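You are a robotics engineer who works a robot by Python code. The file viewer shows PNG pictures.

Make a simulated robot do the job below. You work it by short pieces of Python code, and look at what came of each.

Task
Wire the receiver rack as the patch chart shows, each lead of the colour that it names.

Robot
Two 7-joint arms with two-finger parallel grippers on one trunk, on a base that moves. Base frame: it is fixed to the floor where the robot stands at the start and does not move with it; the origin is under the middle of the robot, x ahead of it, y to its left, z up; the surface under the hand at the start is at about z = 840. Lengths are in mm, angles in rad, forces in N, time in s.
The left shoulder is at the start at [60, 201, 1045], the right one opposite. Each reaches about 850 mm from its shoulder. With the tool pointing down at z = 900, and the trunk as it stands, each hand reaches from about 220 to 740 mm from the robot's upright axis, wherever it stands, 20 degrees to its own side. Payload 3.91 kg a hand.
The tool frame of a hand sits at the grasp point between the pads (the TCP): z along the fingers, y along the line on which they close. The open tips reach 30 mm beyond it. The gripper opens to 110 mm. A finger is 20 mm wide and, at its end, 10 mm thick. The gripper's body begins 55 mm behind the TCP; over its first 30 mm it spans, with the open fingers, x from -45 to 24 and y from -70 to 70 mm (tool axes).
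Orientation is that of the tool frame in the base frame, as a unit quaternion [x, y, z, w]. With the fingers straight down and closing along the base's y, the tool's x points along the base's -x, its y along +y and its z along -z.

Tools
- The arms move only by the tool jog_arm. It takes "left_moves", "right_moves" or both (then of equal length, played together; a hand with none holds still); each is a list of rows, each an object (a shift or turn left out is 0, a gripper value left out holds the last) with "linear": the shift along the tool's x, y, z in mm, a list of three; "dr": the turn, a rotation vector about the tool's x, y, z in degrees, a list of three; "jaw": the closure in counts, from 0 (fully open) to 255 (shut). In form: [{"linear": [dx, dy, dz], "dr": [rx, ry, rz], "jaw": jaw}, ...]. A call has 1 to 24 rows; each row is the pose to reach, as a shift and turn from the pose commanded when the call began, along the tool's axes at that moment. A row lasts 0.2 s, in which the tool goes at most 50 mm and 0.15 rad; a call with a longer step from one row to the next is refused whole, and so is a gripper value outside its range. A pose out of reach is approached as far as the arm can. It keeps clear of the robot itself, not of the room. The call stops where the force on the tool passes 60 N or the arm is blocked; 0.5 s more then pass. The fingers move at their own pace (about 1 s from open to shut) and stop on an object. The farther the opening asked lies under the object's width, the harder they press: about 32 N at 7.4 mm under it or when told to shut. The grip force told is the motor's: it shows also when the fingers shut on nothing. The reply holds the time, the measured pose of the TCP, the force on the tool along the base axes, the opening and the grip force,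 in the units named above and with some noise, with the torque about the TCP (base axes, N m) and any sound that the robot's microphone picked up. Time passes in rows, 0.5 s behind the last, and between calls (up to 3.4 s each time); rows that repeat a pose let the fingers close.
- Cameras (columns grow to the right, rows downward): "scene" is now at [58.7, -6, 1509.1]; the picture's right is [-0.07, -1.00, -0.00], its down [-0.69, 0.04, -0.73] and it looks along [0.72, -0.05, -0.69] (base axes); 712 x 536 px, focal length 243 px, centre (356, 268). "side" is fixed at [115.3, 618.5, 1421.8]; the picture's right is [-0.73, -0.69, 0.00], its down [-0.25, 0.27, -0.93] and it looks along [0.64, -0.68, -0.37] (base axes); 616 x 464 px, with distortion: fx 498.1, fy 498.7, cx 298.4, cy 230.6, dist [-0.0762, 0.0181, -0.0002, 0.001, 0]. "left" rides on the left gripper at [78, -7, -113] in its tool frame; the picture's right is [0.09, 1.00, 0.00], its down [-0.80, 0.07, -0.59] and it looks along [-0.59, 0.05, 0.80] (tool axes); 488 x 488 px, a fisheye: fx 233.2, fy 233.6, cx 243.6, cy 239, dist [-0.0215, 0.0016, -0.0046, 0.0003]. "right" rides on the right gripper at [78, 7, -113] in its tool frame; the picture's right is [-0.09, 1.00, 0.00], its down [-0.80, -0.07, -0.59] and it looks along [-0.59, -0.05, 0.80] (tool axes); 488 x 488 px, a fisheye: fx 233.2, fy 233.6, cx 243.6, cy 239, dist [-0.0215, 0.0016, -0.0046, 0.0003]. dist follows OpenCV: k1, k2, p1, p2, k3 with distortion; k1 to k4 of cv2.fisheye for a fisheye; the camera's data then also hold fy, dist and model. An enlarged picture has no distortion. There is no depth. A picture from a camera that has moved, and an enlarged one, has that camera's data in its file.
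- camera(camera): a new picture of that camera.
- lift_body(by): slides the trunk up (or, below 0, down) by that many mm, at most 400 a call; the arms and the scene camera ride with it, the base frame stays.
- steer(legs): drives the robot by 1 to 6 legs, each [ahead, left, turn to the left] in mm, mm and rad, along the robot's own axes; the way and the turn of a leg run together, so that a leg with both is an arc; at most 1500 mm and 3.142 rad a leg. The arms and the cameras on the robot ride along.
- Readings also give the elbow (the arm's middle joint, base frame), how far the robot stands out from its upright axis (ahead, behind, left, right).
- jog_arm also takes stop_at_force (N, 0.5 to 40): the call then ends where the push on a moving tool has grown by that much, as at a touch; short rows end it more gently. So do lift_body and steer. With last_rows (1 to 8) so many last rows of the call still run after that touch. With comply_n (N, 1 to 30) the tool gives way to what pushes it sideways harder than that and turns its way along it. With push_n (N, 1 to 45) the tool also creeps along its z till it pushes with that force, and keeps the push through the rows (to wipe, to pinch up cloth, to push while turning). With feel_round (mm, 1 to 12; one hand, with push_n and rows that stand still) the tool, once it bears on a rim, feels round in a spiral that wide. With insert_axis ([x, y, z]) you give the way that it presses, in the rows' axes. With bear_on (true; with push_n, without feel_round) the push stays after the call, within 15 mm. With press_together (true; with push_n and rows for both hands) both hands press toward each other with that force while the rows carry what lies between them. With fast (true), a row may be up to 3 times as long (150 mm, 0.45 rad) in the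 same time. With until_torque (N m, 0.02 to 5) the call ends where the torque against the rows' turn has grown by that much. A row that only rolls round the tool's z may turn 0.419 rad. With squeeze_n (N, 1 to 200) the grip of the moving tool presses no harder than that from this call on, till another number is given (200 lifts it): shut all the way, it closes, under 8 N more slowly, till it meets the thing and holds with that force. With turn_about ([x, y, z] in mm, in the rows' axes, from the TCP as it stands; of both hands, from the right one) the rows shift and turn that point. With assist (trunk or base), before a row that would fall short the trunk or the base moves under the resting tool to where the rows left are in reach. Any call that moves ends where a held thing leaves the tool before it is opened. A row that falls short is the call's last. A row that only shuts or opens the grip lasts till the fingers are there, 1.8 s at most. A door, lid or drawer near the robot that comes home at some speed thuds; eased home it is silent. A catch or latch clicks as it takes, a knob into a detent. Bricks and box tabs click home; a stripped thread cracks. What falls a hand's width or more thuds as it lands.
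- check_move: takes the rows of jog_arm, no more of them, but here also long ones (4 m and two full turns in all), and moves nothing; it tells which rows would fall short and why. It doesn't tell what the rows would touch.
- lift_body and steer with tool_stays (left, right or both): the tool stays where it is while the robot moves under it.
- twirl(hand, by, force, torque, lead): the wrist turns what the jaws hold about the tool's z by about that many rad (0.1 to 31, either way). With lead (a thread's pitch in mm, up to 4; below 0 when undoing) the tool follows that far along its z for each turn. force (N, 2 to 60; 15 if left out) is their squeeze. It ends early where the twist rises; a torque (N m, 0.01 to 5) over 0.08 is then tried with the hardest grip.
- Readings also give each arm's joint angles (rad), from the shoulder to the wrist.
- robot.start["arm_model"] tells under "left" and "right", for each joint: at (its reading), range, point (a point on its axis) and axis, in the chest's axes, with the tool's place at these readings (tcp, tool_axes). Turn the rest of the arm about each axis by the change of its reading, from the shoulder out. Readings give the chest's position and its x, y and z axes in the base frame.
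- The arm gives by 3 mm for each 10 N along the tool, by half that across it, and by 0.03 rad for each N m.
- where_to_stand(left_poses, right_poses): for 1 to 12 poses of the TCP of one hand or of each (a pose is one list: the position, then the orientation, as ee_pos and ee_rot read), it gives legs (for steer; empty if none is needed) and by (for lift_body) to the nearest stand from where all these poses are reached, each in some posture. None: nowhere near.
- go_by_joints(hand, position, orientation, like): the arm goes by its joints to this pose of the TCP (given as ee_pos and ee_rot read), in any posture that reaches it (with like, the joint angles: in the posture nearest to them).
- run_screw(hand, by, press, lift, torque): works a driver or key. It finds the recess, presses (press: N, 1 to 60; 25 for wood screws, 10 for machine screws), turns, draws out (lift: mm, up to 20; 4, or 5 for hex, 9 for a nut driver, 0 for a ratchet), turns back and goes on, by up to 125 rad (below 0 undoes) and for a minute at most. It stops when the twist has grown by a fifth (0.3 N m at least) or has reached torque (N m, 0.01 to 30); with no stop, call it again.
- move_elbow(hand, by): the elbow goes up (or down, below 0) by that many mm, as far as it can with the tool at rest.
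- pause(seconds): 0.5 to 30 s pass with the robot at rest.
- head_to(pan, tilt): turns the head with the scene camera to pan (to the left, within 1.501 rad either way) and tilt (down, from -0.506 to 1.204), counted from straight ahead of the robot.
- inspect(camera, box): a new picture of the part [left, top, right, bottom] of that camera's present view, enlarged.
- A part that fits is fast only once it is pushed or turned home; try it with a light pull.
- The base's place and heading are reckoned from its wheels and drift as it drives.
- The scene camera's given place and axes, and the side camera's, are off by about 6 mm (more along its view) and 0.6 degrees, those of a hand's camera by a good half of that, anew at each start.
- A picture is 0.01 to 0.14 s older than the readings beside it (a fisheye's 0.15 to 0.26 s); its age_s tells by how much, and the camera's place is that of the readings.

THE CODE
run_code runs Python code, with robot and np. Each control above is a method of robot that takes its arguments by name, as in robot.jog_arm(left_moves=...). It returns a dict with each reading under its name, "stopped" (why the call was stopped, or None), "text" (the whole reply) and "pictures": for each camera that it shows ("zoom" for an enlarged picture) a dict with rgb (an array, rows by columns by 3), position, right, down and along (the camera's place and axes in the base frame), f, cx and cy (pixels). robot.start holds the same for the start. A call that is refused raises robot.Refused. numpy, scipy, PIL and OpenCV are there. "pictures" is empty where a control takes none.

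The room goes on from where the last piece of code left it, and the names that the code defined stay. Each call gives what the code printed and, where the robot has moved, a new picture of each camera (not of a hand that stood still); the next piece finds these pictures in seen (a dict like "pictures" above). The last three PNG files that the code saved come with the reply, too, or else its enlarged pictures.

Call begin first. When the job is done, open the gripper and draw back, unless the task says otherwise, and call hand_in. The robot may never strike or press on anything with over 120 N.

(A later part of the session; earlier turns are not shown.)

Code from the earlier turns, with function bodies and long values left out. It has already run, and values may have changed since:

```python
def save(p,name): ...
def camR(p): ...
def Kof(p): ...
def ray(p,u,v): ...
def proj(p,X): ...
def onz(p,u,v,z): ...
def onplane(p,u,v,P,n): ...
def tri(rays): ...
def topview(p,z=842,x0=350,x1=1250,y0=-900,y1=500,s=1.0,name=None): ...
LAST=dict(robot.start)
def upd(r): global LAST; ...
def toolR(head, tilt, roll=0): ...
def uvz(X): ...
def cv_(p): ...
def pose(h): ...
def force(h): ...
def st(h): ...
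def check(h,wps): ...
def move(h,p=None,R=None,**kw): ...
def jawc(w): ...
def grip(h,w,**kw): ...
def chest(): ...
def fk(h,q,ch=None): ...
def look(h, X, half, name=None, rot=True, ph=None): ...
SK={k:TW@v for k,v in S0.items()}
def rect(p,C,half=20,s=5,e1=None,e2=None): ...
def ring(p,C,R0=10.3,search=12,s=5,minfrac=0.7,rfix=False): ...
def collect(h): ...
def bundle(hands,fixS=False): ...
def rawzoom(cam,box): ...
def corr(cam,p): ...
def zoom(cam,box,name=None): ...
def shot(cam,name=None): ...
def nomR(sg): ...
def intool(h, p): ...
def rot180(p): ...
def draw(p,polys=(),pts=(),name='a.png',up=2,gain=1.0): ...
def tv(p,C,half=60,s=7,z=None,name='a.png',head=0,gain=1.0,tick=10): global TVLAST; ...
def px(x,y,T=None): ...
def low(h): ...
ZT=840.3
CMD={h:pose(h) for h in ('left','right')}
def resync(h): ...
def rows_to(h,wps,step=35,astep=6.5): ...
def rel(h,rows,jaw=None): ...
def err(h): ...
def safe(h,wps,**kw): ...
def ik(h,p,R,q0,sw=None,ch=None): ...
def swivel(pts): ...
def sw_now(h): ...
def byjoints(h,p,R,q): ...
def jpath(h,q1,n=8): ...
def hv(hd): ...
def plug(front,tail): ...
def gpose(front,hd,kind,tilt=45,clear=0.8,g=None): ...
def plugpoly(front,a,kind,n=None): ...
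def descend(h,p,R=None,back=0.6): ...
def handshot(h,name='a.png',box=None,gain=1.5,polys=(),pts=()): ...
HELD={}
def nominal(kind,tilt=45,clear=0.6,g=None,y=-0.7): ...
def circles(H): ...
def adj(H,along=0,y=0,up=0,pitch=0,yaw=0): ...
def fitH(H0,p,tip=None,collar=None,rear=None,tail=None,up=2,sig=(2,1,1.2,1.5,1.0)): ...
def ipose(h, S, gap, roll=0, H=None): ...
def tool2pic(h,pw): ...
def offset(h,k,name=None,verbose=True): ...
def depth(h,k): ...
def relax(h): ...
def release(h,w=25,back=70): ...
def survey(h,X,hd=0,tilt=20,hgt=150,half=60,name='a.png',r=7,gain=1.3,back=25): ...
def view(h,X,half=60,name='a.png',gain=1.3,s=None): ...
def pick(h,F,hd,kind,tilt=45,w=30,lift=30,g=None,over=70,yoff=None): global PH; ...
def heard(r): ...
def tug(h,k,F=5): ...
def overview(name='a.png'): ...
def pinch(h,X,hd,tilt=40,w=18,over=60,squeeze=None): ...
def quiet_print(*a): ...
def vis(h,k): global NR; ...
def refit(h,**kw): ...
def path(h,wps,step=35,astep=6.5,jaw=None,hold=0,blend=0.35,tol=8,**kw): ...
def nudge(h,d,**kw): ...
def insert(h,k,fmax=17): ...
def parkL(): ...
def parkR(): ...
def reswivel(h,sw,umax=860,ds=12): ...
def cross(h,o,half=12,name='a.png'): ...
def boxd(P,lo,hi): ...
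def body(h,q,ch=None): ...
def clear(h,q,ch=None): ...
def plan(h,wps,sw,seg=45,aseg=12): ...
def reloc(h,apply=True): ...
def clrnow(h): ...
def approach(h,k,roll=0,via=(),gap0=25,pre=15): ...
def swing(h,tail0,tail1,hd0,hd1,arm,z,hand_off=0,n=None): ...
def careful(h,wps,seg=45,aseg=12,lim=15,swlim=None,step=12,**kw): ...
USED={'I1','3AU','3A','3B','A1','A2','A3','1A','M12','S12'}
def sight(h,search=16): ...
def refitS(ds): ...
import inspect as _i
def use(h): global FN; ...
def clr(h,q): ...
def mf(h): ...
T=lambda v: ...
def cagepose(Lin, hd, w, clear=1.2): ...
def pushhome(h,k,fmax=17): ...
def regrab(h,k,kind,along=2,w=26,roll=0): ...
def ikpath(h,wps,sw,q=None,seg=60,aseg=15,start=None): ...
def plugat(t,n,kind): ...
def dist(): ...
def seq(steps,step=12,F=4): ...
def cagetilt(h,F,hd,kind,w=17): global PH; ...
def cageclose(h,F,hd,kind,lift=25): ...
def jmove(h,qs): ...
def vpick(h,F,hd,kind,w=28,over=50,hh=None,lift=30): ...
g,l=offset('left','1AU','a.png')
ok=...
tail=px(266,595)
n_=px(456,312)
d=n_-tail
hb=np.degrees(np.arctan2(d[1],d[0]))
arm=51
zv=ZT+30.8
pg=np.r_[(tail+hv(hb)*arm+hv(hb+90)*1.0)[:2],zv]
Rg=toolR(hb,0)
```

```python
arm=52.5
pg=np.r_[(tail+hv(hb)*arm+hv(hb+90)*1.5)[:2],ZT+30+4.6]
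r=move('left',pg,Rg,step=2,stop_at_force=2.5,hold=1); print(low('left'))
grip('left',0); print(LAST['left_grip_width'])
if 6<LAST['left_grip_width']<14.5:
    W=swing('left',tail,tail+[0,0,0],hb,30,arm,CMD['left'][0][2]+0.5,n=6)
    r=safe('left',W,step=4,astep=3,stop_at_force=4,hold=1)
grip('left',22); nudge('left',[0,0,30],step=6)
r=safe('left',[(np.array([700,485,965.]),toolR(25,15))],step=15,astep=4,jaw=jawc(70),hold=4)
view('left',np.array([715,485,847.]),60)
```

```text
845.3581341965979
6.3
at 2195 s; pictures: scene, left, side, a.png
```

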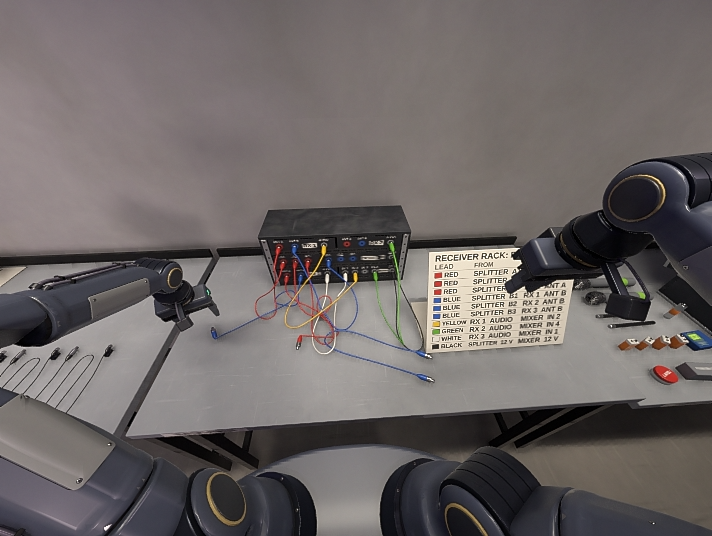

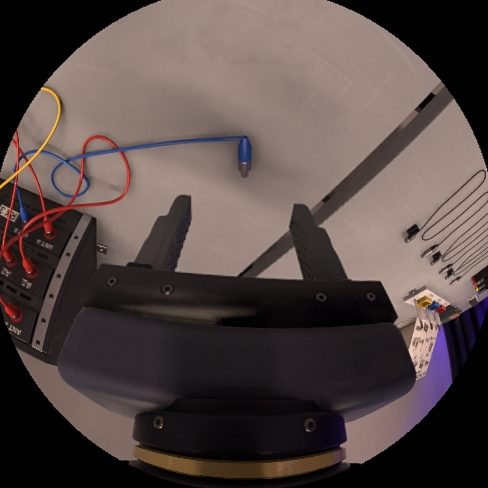

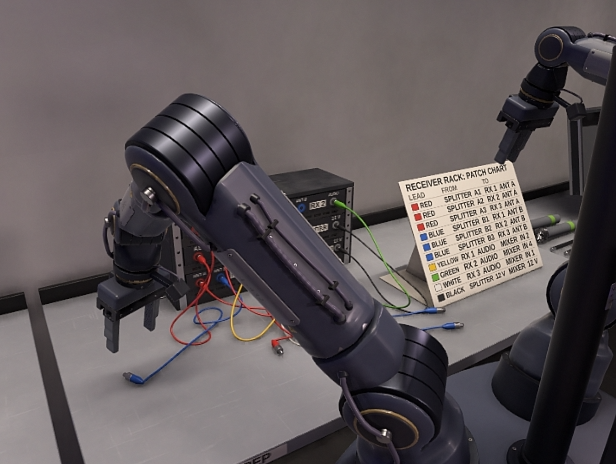

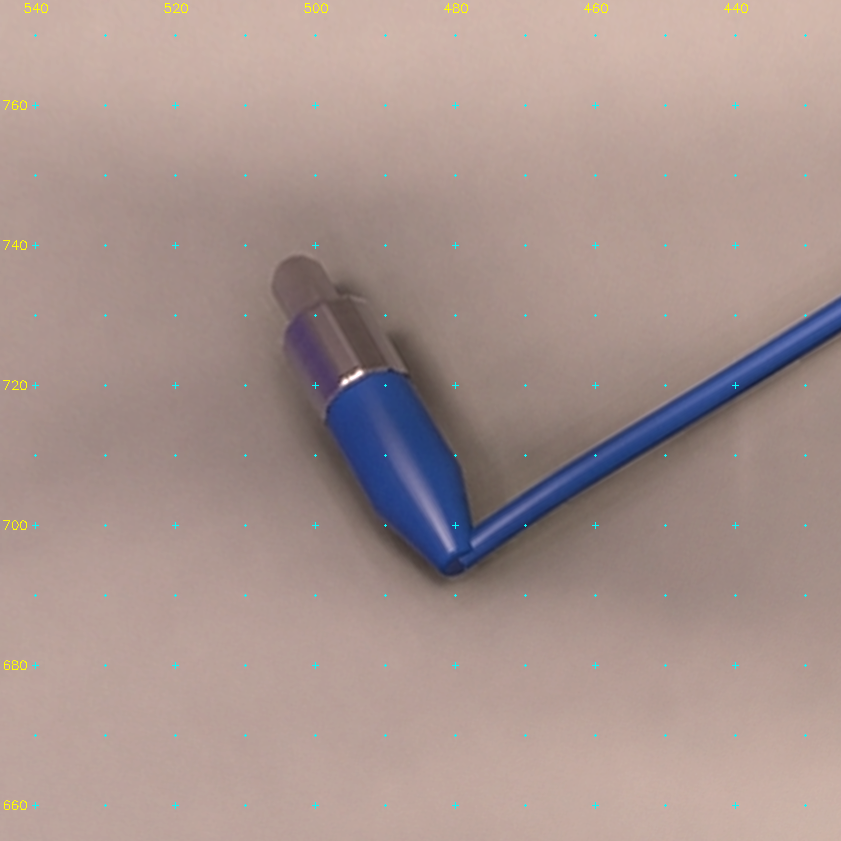

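```python
tail=px(453,564); n_=px(297,267); d=n_-tail; hb=np.degrees(np.arctan2(d[1],d[0])); F=tail+38.2*hv(hb); print(tail,hb,np.linalg.norm(d))
pg,Rg=gpose(F,hb,'bnc',45)
for s in (25,40,55): ikpath('left',[(pg+[0,0,60],Rg),(pg,Rg)],s,seg=20,aseg=5)
print(sw_now('left'))
pick('left',F,hb,'bnc',tilt=45,w=26,over=60)
```

```text
[694.43 480.29 847.  ] 27.710814015253074 47.92532456534727
left end q [ 0.59  0.58  0.21  2.1  -2.55  0.6   2.34] err 0.0 min clr [519. 181.]
left end q [ 0.93  0.67  0.63  2.1  -2.43  0.74  2.04] err 0.0 min clr [519. 181.]
left end q [ 1.15  0.82  0.95  2.1  -2.38  0.9   1.8 ] err 0.0 min clr [519. 181.]
30.181418589339316
STOPPED stopped in row 9 (left hand): the force on the tool changed by as much as w
touch 840.2
width 12.8
left p=[697.62 482.01 900.3 ] z=[ 0.62  0.33 -0.71] y=[-0.46  0.89 -0.  ] F=[ 0.05 -0.61 -0.4 ] w=12.7 gf=32.3 q=[ 0.59  0.48  0.25  2.11 -2.41  0.55  2.21] el=[ 403.01  475.45 1303.9 ] stop=None 25
at 2204 s; pictures: scene, left, side, a.png, b.png
```

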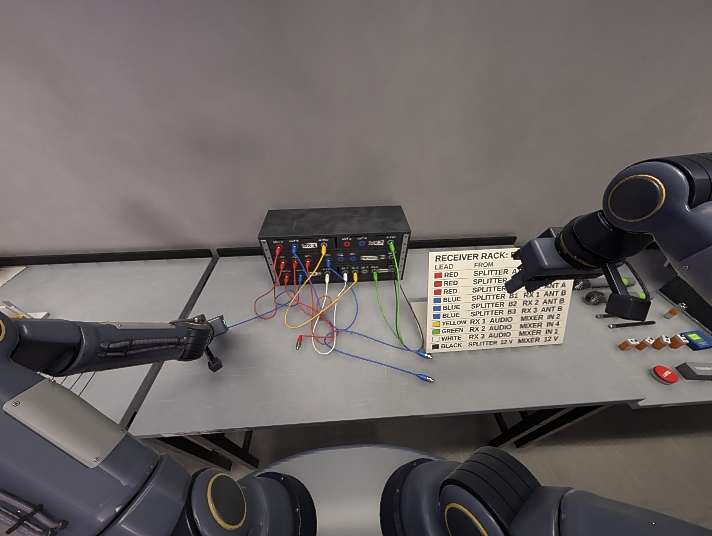

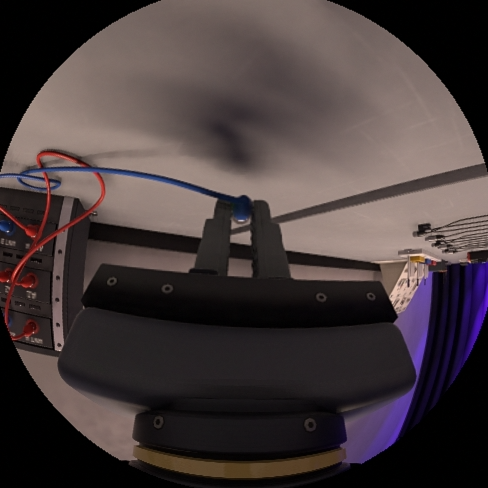

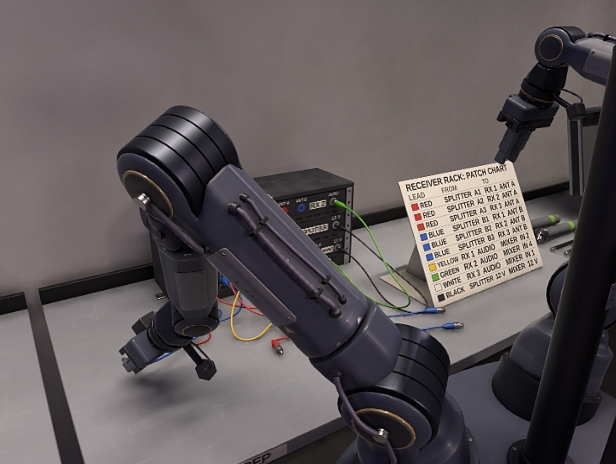

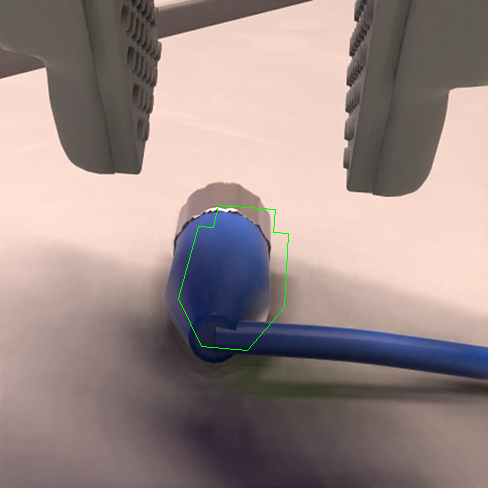

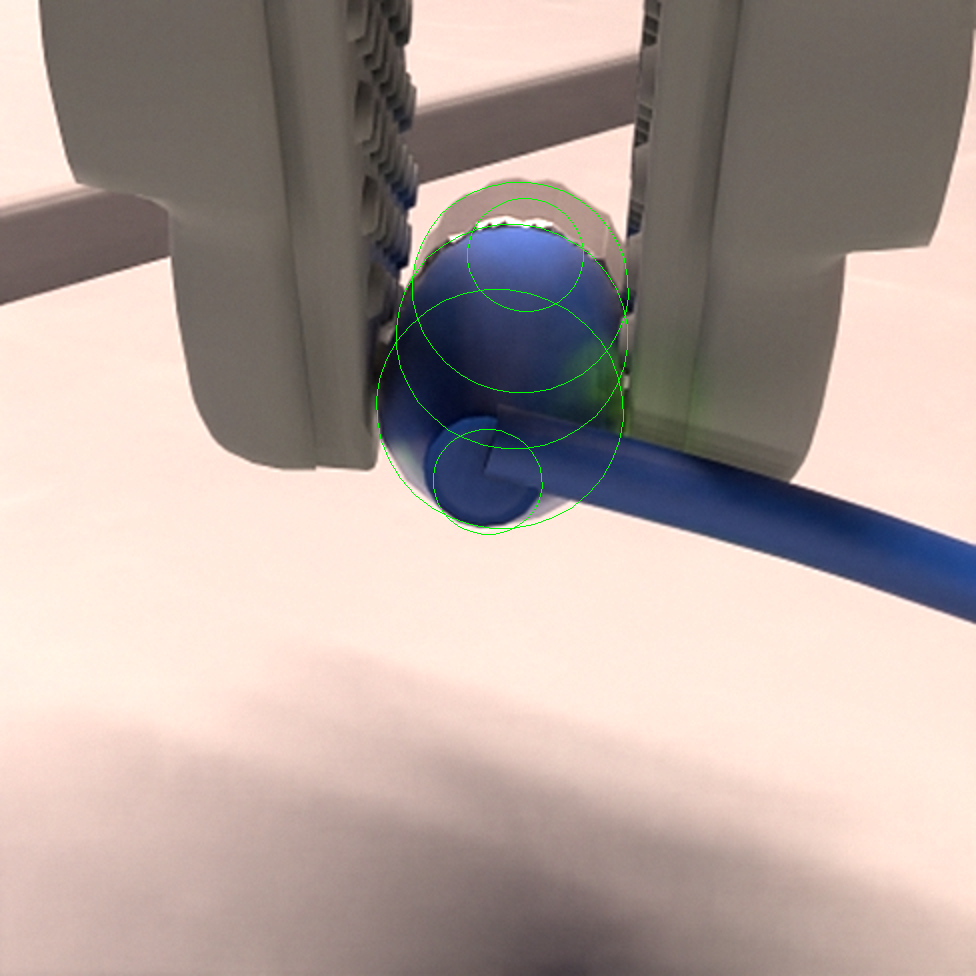

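```python
import inspect as _i2
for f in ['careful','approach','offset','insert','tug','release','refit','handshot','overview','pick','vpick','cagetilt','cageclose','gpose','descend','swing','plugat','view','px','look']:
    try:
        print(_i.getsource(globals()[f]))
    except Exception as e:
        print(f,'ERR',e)
print(st('left'), HELD, USED)
```

```text
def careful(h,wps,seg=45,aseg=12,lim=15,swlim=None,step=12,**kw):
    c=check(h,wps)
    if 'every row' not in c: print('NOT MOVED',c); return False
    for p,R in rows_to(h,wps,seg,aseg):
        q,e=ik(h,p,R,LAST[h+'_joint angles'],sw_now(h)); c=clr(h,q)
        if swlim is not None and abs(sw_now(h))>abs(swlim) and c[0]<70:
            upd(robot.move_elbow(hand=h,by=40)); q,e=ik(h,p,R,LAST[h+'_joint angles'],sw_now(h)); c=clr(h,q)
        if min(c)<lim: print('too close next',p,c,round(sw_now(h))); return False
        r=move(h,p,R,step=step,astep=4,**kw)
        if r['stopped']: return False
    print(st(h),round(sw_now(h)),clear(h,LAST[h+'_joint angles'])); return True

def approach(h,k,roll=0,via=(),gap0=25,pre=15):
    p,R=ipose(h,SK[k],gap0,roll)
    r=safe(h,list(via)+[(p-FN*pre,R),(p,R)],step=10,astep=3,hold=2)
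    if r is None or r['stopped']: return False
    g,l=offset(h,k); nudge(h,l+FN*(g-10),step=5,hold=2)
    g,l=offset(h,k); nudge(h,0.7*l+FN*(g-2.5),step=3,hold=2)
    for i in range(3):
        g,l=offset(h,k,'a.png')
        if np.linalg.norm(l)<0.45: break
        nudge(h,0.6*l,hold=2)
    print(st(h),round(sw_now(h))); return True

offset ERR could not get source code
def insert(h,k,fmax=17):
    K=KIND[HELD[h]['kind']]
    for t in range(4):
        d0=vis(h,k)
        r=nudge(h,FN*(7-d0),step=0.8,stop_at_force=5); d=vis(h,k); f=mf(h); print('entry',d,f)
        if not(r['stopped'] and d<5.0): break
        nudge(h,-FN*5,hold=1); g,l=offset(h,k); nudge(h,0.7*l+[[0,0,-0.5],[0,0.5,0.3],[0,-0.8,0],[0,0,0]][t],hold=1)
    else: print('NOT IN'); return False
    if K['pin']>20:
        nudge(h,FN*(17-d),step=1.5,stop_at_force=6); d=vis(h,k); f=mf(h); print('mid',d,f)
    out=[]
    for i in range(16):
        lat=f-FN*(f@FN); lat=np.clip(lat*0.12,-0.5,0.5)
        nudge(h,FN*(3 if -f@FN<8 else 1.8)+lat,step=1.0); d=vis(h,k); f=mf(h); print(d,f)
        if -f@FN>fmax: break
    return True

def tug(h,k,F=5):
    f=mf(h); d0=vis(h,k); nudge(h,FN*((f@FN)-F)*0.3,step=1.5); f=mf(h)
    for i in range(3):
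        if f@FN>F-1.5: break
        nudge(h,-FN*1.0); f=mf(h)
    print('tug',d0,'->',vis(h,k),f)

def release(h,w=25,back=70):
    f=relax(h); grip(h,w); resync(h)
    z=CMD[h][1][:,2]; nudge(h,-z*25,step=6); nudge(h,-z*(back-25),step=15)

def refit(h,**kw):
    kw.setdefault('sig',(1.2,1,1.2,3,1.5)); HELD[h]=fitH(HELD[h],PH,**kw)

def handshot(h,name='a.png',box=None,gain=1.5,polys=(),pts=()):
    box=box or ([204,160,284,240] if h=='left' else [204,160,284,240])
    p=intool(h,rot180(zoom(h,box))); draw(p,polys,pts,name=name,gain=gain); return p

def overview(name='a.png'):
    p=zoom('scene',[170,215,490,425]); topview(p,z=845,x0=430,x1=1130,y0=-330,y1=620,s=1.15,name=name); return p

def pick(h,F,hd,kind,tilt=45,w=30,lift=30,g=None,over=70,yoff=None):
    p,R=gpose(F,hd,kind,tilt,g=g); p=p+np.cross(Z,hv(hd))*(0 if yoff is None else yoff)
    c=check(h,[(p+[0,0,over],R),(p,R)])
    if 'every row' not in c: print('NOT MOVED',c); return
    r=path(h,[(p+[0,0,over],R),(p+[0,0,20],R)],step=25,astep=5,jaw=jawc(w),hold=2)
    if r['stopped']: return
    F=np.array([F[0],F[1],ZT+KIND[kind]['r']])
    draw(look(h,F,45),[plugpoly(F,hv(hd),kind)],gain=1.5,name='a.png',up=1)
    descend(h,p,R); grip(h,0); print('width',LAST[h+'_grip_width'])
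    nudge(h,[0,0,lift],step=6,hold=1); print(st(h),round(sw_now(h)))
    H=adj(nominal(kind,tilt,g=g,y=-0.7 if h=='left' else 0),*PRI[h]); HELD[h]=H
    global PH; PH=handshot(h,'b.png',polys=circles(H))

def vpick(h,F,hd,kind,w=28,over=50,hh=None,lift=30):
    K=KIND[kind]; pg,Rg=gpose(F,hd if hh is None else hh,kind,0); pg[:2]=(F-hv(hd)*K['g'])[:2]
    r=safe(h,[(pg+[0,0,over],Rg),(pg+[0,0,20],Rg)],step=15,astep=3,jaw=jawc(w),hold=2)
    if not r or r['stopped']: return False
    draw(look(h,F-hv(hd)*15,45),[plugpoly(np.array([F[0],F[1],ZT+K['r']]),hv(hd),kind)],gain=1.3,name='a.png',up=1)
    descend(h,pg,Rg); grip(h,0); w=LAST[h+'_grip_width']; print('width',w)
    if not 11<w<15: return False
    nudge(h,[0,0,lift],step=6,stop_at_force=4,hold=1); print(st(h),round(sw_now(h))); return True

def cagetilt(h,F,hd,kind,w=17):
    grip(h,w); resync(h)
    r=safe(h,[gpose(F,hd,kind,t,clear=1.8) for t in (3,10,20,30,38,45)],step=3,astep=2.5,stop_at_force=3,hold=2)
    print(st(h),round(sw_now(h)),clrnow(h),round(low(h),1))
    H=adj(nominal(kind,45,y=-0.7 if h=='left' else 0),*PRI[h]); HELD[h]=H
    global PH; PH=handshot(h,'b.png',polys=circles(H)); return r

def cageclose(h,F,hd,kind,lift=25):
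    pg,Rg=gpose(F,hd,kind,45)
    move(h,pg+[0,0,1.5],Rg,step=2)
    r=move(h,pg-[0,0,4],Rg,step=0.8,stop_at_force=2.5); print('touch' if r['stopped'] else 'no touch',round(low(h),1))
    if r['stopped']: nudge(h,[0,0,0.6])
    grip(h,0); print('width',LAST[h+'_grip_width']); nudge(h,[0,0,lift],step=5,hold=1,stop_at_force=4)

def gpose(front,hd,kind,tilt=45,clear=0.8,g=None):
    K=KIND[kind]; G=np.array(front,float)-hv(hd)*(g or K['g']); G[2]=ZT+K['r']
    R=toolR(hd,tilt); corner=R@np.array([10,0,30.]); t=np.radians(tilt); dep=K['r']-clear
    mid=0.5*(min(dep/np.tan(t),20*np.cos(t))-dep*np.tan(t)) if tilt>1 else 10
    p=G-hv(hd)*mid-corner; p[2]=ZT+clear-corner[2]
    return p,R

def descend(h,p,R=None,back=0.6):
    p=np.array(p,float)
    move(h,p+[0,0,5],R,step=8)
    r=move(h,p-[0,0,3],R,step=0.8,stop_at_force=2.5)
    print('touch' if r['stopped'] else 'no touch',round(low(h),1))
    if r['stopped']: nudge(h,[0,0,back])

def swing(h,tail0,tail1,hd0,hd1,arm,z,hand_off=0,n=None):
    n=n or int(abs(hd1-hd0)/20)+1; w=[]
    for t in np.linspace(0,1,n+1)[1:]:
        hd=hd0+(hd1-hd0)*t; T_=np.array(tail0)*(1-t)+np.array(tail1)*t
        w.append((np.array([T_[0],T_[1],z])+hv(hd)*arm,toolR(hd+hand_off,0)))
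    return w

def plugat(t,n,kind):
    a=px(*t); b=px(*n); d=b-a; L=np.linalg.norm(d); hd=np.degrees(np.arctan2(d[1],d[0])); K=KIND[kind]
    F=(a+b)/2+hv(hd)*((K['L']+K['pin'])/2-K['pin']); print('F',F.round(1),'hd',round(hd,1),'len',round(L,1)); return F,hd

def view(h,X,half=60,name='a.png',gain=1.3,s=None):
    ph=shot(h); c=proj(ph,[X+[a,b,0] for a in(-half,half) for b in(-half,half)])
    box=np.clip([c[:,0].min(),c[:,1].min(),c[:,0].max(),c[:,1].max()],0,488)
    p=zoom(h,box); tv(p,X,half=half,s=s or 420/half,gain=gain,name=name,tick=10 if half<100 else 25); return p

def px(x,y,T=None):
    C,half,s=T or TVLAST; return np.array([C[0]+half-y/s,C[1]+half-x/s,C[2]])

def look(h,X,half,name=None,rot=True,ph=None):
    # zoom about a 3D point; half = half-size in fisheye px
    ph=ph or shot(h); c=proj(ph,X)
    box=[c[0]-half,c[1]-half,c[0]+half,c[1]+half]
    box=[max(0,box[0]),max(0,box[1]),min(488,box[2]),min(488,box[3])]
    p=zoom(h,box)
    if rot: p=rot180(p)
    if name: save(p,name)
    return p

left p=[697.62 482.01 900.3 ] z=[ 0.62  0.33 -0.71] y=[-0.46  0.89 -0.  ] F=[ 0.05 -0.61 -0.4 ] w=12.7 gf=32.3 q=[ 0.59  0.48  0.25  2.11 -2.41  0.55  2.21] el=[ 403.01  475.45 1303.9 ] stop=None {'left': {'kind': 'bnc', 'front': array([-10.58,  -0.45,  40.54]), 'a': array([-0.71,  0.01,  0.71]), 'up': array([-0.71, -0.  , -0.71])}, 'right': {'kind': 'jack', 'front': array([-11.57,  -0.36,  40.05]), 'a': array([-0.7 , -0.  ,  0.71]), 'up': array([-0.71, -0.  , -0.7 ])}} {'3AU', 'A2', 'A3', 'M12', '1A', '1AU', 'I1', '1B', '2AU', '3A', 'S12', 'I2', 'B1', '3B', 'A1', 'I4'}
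at 2204 s; pictures: none, as the robot has not moved
```

```python
overview('a.png')
p=zoom('scene',[230,150,460,330]); save(p,'b.png')
p=zoom('side',[150,120,560,420]); save(p,'c.png')
```

```text
at 2204 s; pictures: a.png, b.png, c.png
```

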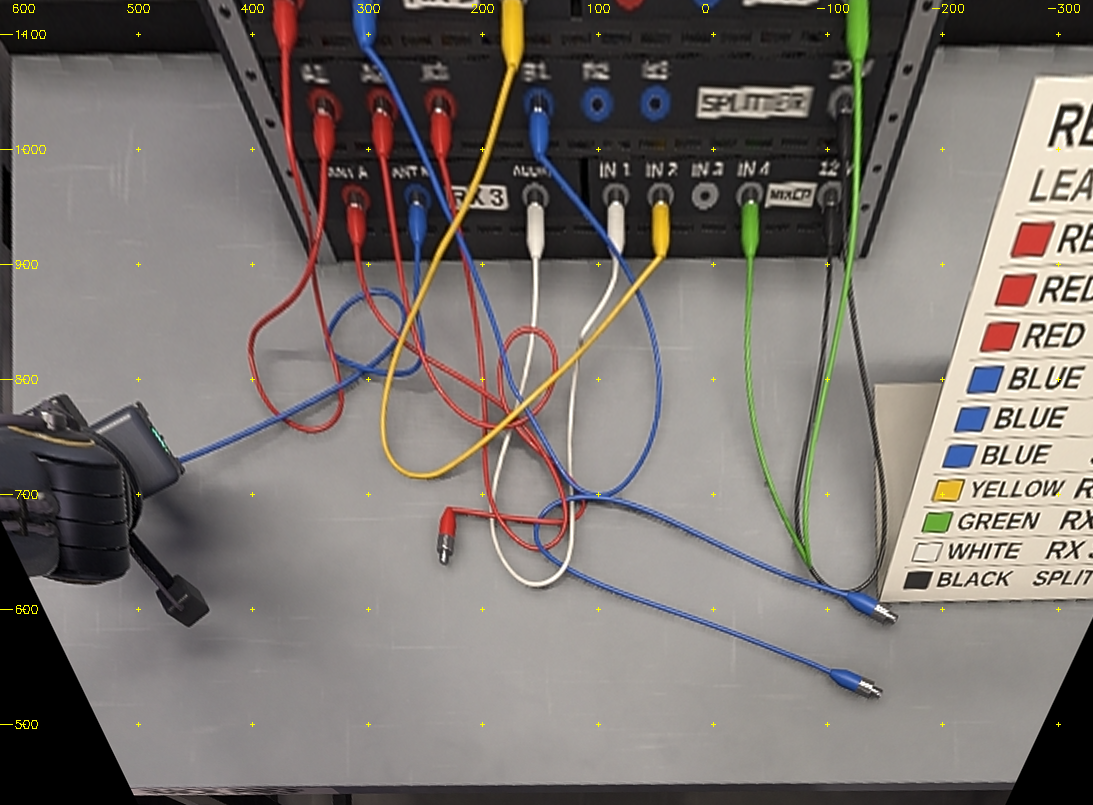

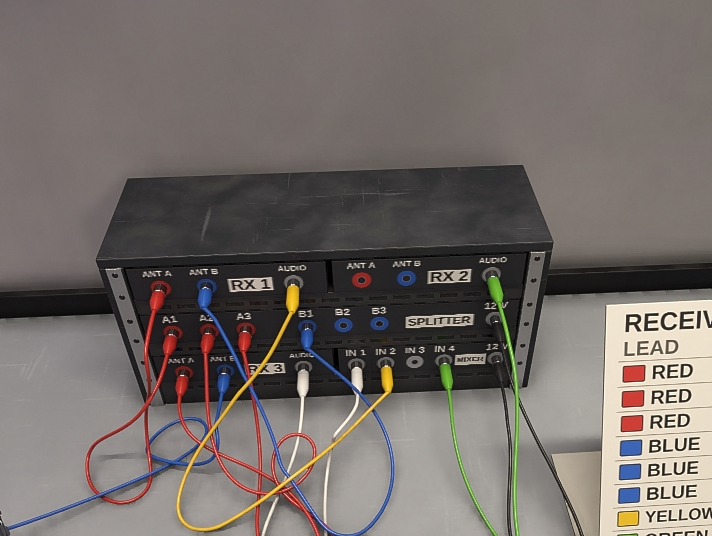

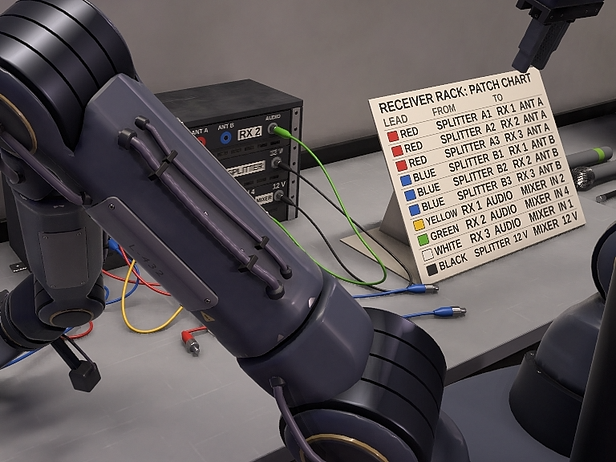

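```python
p=zoom('scene',[255,255,335,325]); save(p,'a.png')
print(SK['B3'])
```

```text
[909.66  43.94 962.73]
at 2204 s; pictures: a.png
```

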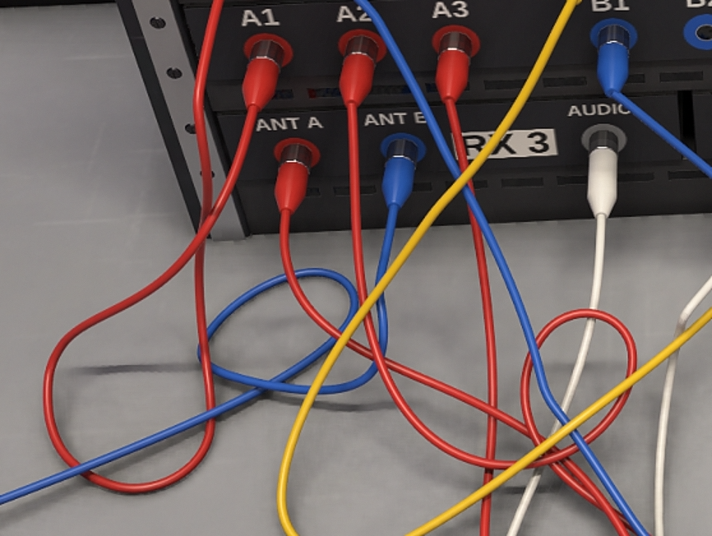

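```python
h='left'
wps=[(np.array([705,470,980.]),toolR(25,45)),(np.array([735,400,1060.]),toolR(15,45)),(np.array([735,250,1090.]),toolR(5,45))]
print(ikpath(h,wps+[(np.array([745,60,1060.]),toolR(0,45)),(np.array([800,44,985.]),toolR(0,45))],sw_now(h)))
ok=careful(h,wps,stop_at_force=3)
print(ok,st(h))
overview('a.png')
```

```text
left end q [-0.46  0.86  0.2   1.57 -1.52  0.75  1.62] err 0.0 min clr [112. 118.]
[-0.46  0.86  0.2   1.57 -1.52  0.75  1.62]
left p=[ 735.14  249.46 1090.6 ] z=[ 0.7   0.06 -0.71] y=[-0.09  1.    0.  ] F=[-0.32  0.02 -0.5 ] w=12.7 gf=31.9 q=[ 0.03  0.24  0.42  1.94 -1.27  0.68  1.22] el=[ 355.28  398.78 1359.6 ] stop=None 28 chart 324(6) rack 200(5)
True left p=[ 735.14  249.46 1090.6 ] z=[ 0.7   0.06 -0.71] y=[-0.09  1.    0.  ] F=[-0.32  0.02 -0.5 ] w=12.7 gf=31.9 q=[ 0.03  0.24  0.42  1.94 -1.27  0.68  1.22] el=[ 355.28  398.78 1359.6 ] stop=None
at 2221 s; pictures: scene, left, side, a.png
```

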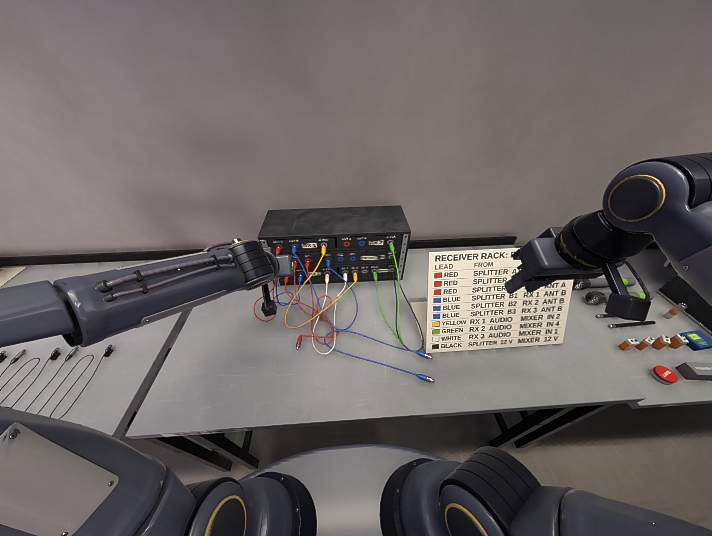

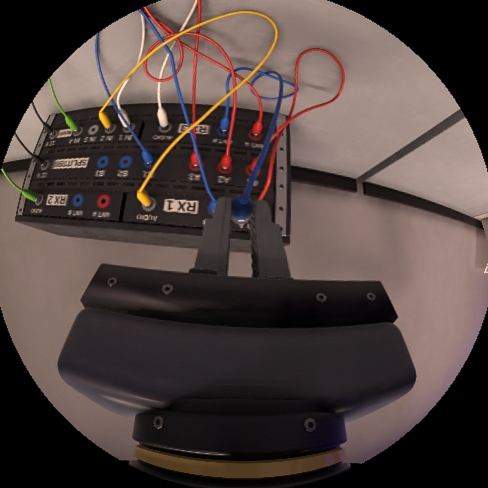

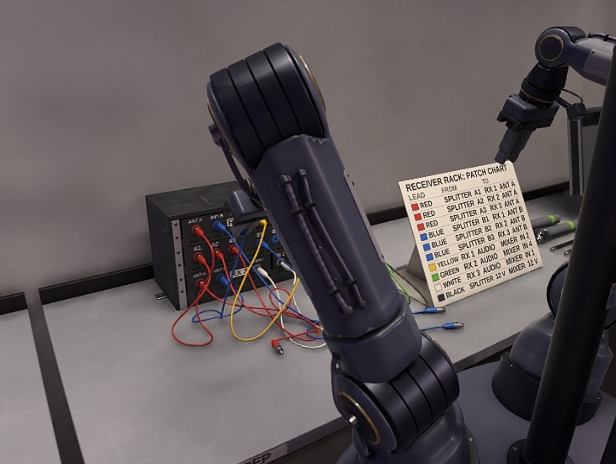

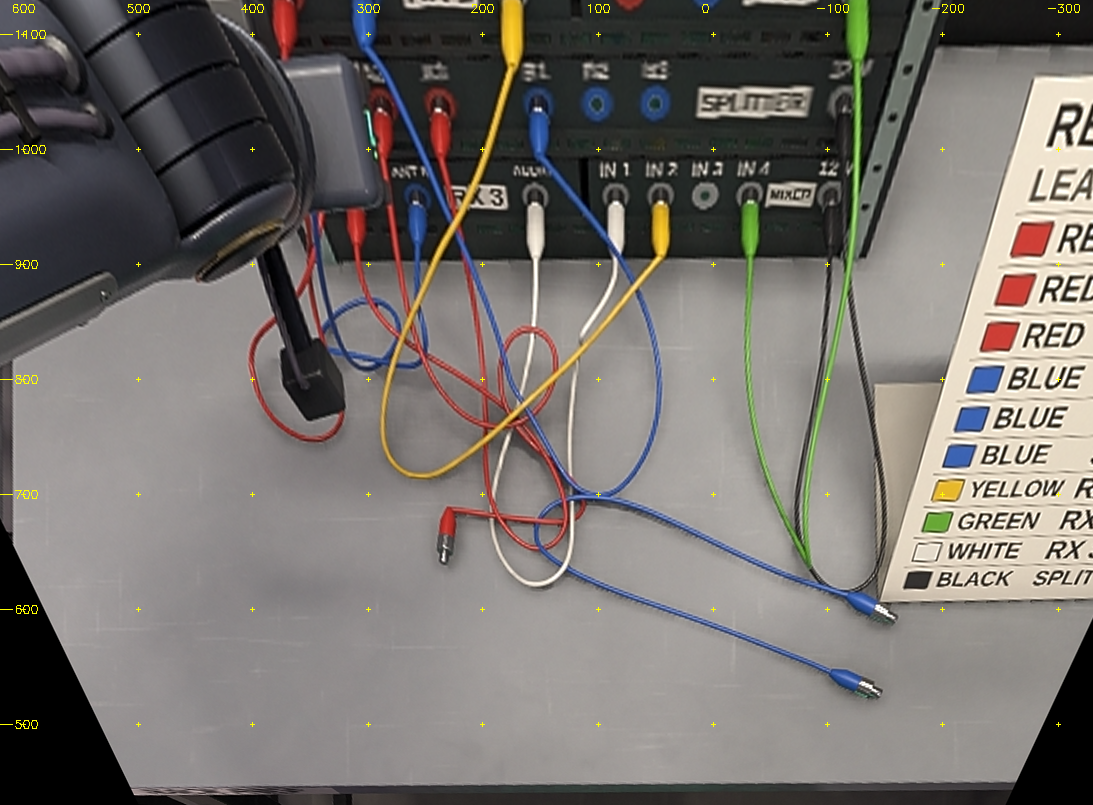

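```python
wps=[(np.array([740,150,1080.]),toolR(2,45)),(np.array([750,60,1050.]),toolR(0,45)),(np.array([790,44,1000.]),toolR(0,45))]
ok=careful(h,wps,stop_at_force=3)
print(ok,st(h))
PH=handshot(h,'b.png',polys=circles(HELD[h]))
p=zoom('side',[150,160,430,370]); save(p,'c.png')
```

```text
left p=[789.99  43.31 999.3 ] z=[ 0.71  0.01 -0.71] y=[-0.    1.    0.01] F=[ 0.44  0.73 -0.7 ] w=12.7 gf=32.0 q=[-0.36  0.84  0.38  1.6  -1.58  0.88  1.62] el=[ 507.14  281.21 1293.5 ] stop=None 33 chart 110(5) rack 132(5)
True left p=[789.99  43.31 999.3 ] z=[ 0.71  0.01 -0.71] y=[-0.    1.    0.01] F=[ 0.44  0.73 -0.7 ] w=12.7 gf=32.0 q=[-0.36  0.84  0.38  1.6  -1.58  0.88  1.62] el=[ 507.14  281.21 1293.5 ] stop=None
at 2237 s; pictures: scene, left, side, b.png, c.png
```

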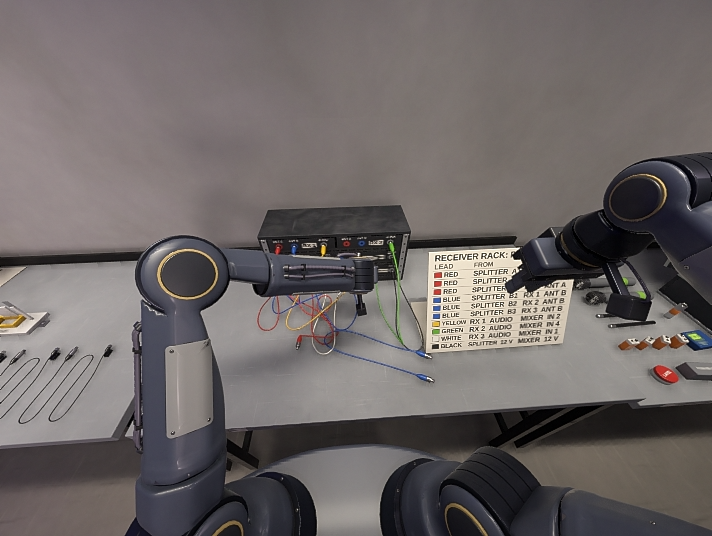

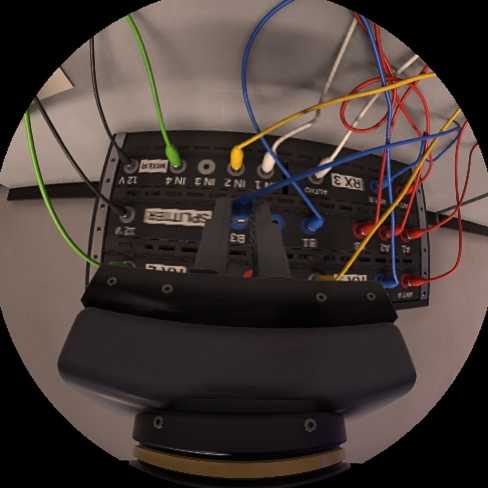

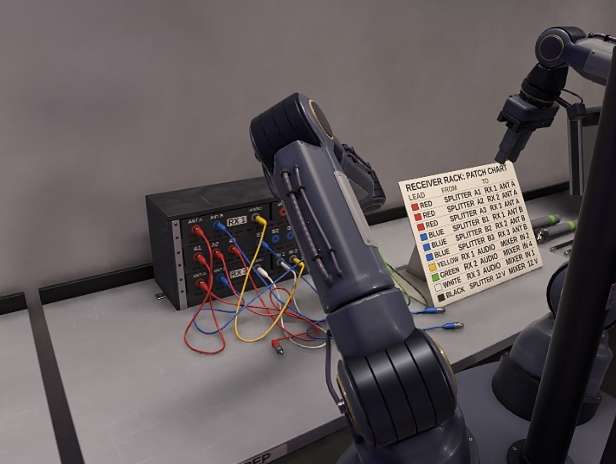

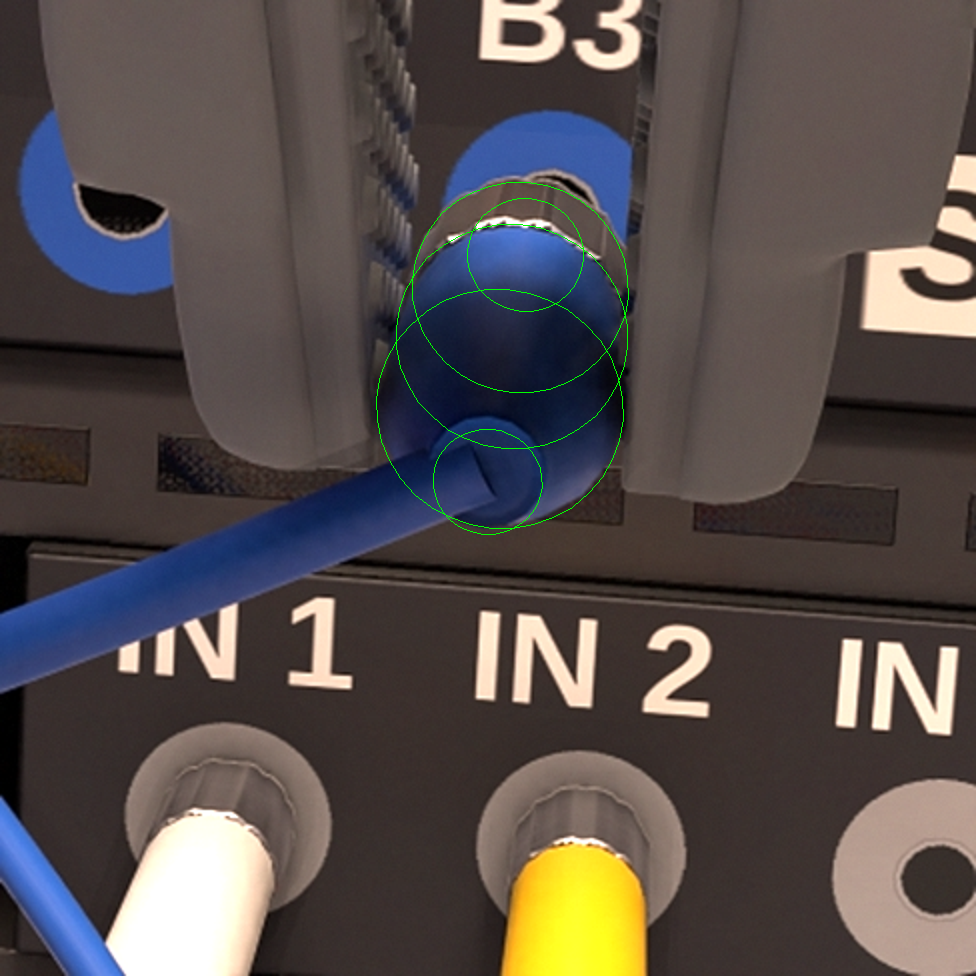

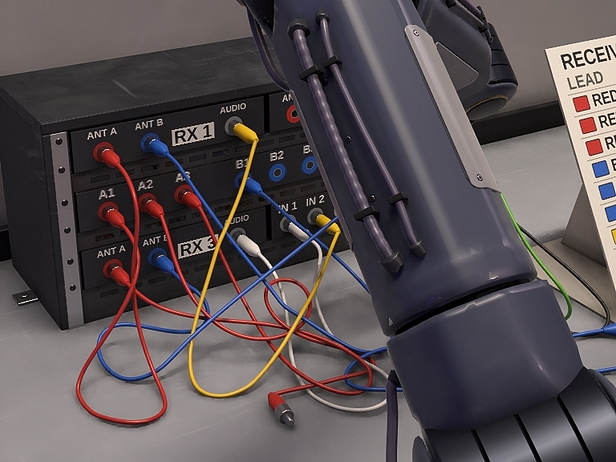

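```python
refit(h,collar=(521,177),rear=(511,219),tail=(486,470))
print(HELD[h])
ok=approach(h,'B3',pre=8)
print(ok)
```

```text
adj along,y,up,pitch,yaw [ 0.18  0.07  0.4  -0.45 -0.2 ] res [-0.19  0.29  0.22 -0.38 -0.04  0.14]
{'kind': 'bnc', 'front': array([-10.87,  -0.46,  40.5 ]), 'a': array([-0.7 ,  0.  ,  0.71]), 'up': array([-0.71,  0.  , -0.7 ])}
B3 gap 25.4 lat [ 0.73 -0.01] frac 0.4 nb 6 [ 0.57 -0.37] axis err deg [-0.26 -0.11]
B3 gap 8.6 lat [-1.43  0.83] frac 0.39 nb 6 [-1.56  0.88] axis err deg [-0.39 -0.15]
B3 gap 3.5 lat [0.93 0.23] frac 0.31 nb 5 [0.85 0.22] axis err deg [-0.33 -0.11]
B3 gap 4.4 lat [-0.28 -0.04] frac 0.31 nb 6 [-0.43 -0.3 ] axis err deg [-0.33 -0.08]
left p=[860.18  44.98 983.1 ] z=[ 0.71 -0.01 -0.7 ] y=[ 0.01  1.   -0.  ] F=[-0.99  0.68  0.5 ] w=12.7 gf=32.0 q=[-0.32  0.98  0.36  1.36 -1.55  0.81  1.45] el=[ 541.92  270.73 1258.2 ] stop=None 34
True
at 2242 s; pictures: scene, left, side, a.png
```

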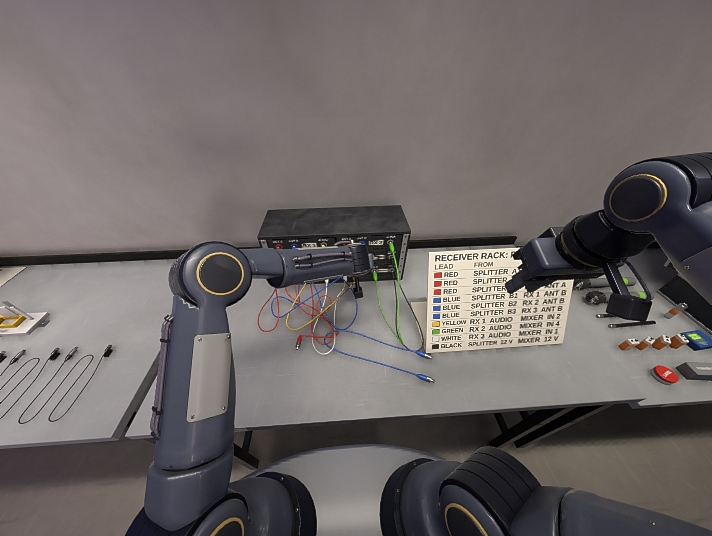

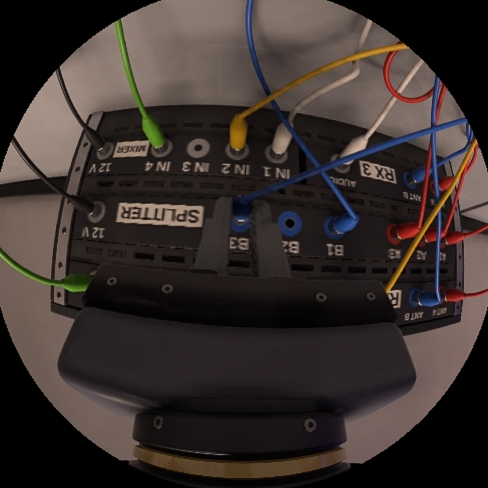

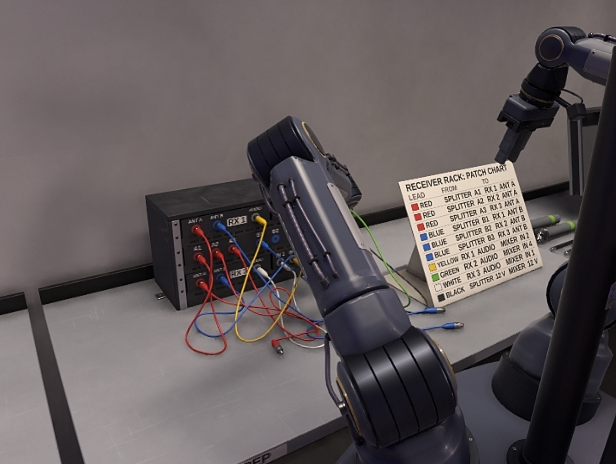

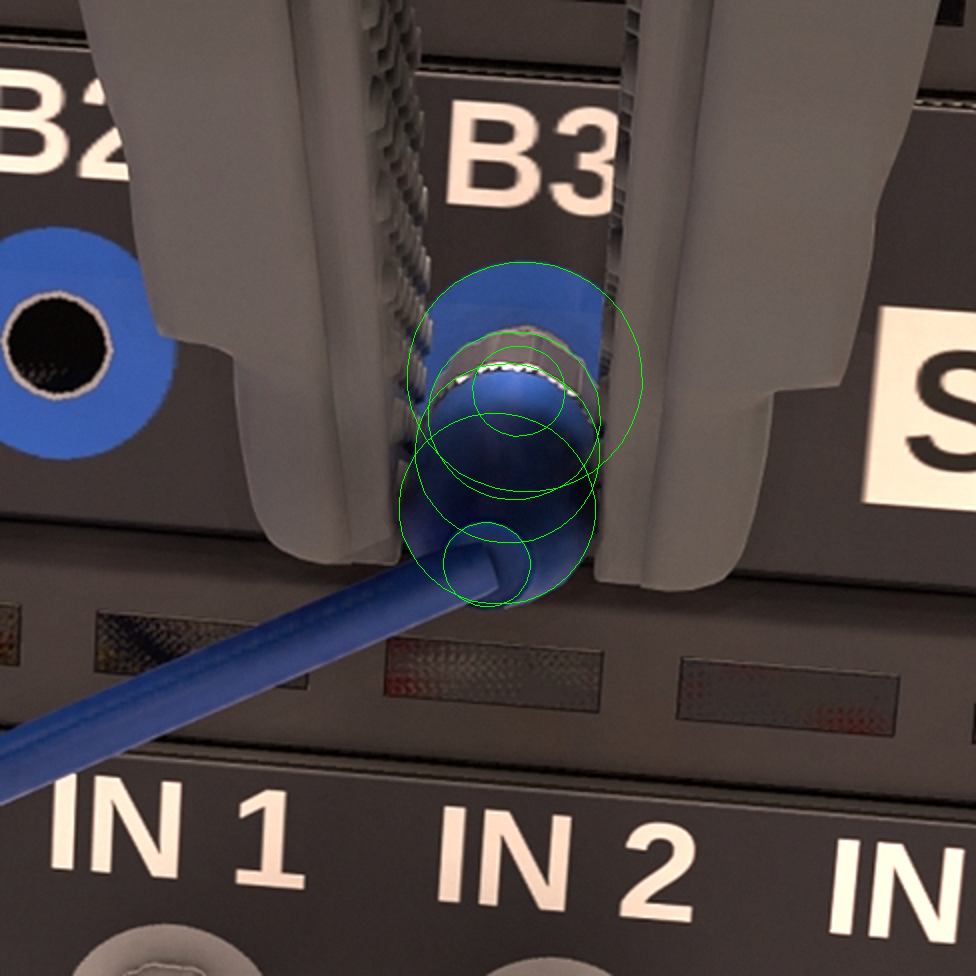

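```python
ok=insert(h,'B3')
if ok: tug(h,'B3')
g,l=offset(h,'B3','a.png')
```

```text
STOPPED stopped in row 12 (left hand): the force on the tool changed by as much as 
entry 1.39 [-1.    0.11 -0.74]
B3 gap 2.6 lat [-0.97 -1.17] frac 0.31 nb 6 [-1.11 -1.03] axis err deg [-0.29 -0.13]
STOPPED stopped in row 13 (left hand): the force on the tool changed by as much as 
entry 3.91 [-0.42  2.56 -0.3 ]
B3 gap -0.3 lat [1.24 0.74] frac 0.29 nb 6 [1.12 1.29] axis err deg [-0.13 -0.04]
STOPPED stopped in row 11 (left hand): the force on the tool changed by as much as 
entry 5.05 [-0.65 -0.25 -0.37]
5.24 [-6.65 -0.47 -1.15]
6.19 [-10.46   0.36   0.26]
8.2 [-10.24   1.5    0.26]
>> heard: snap
9.42 [-9.96  1.75 -0.02]
10.72 [-13.23   0.99   0.19]
11.19 [-18.59   2.03  -0.09]
tug 11.17 -> 11.14 [ 5.06 -4.26 -2.82]
B3 gap -12.1 lat [-0.51  0.03] frac 0.32 nb 6 [-0.51  0.03] axis err deg [-0.39 -0.1 ]
at 2268 s; pictures: scene, left, side, a.png
```

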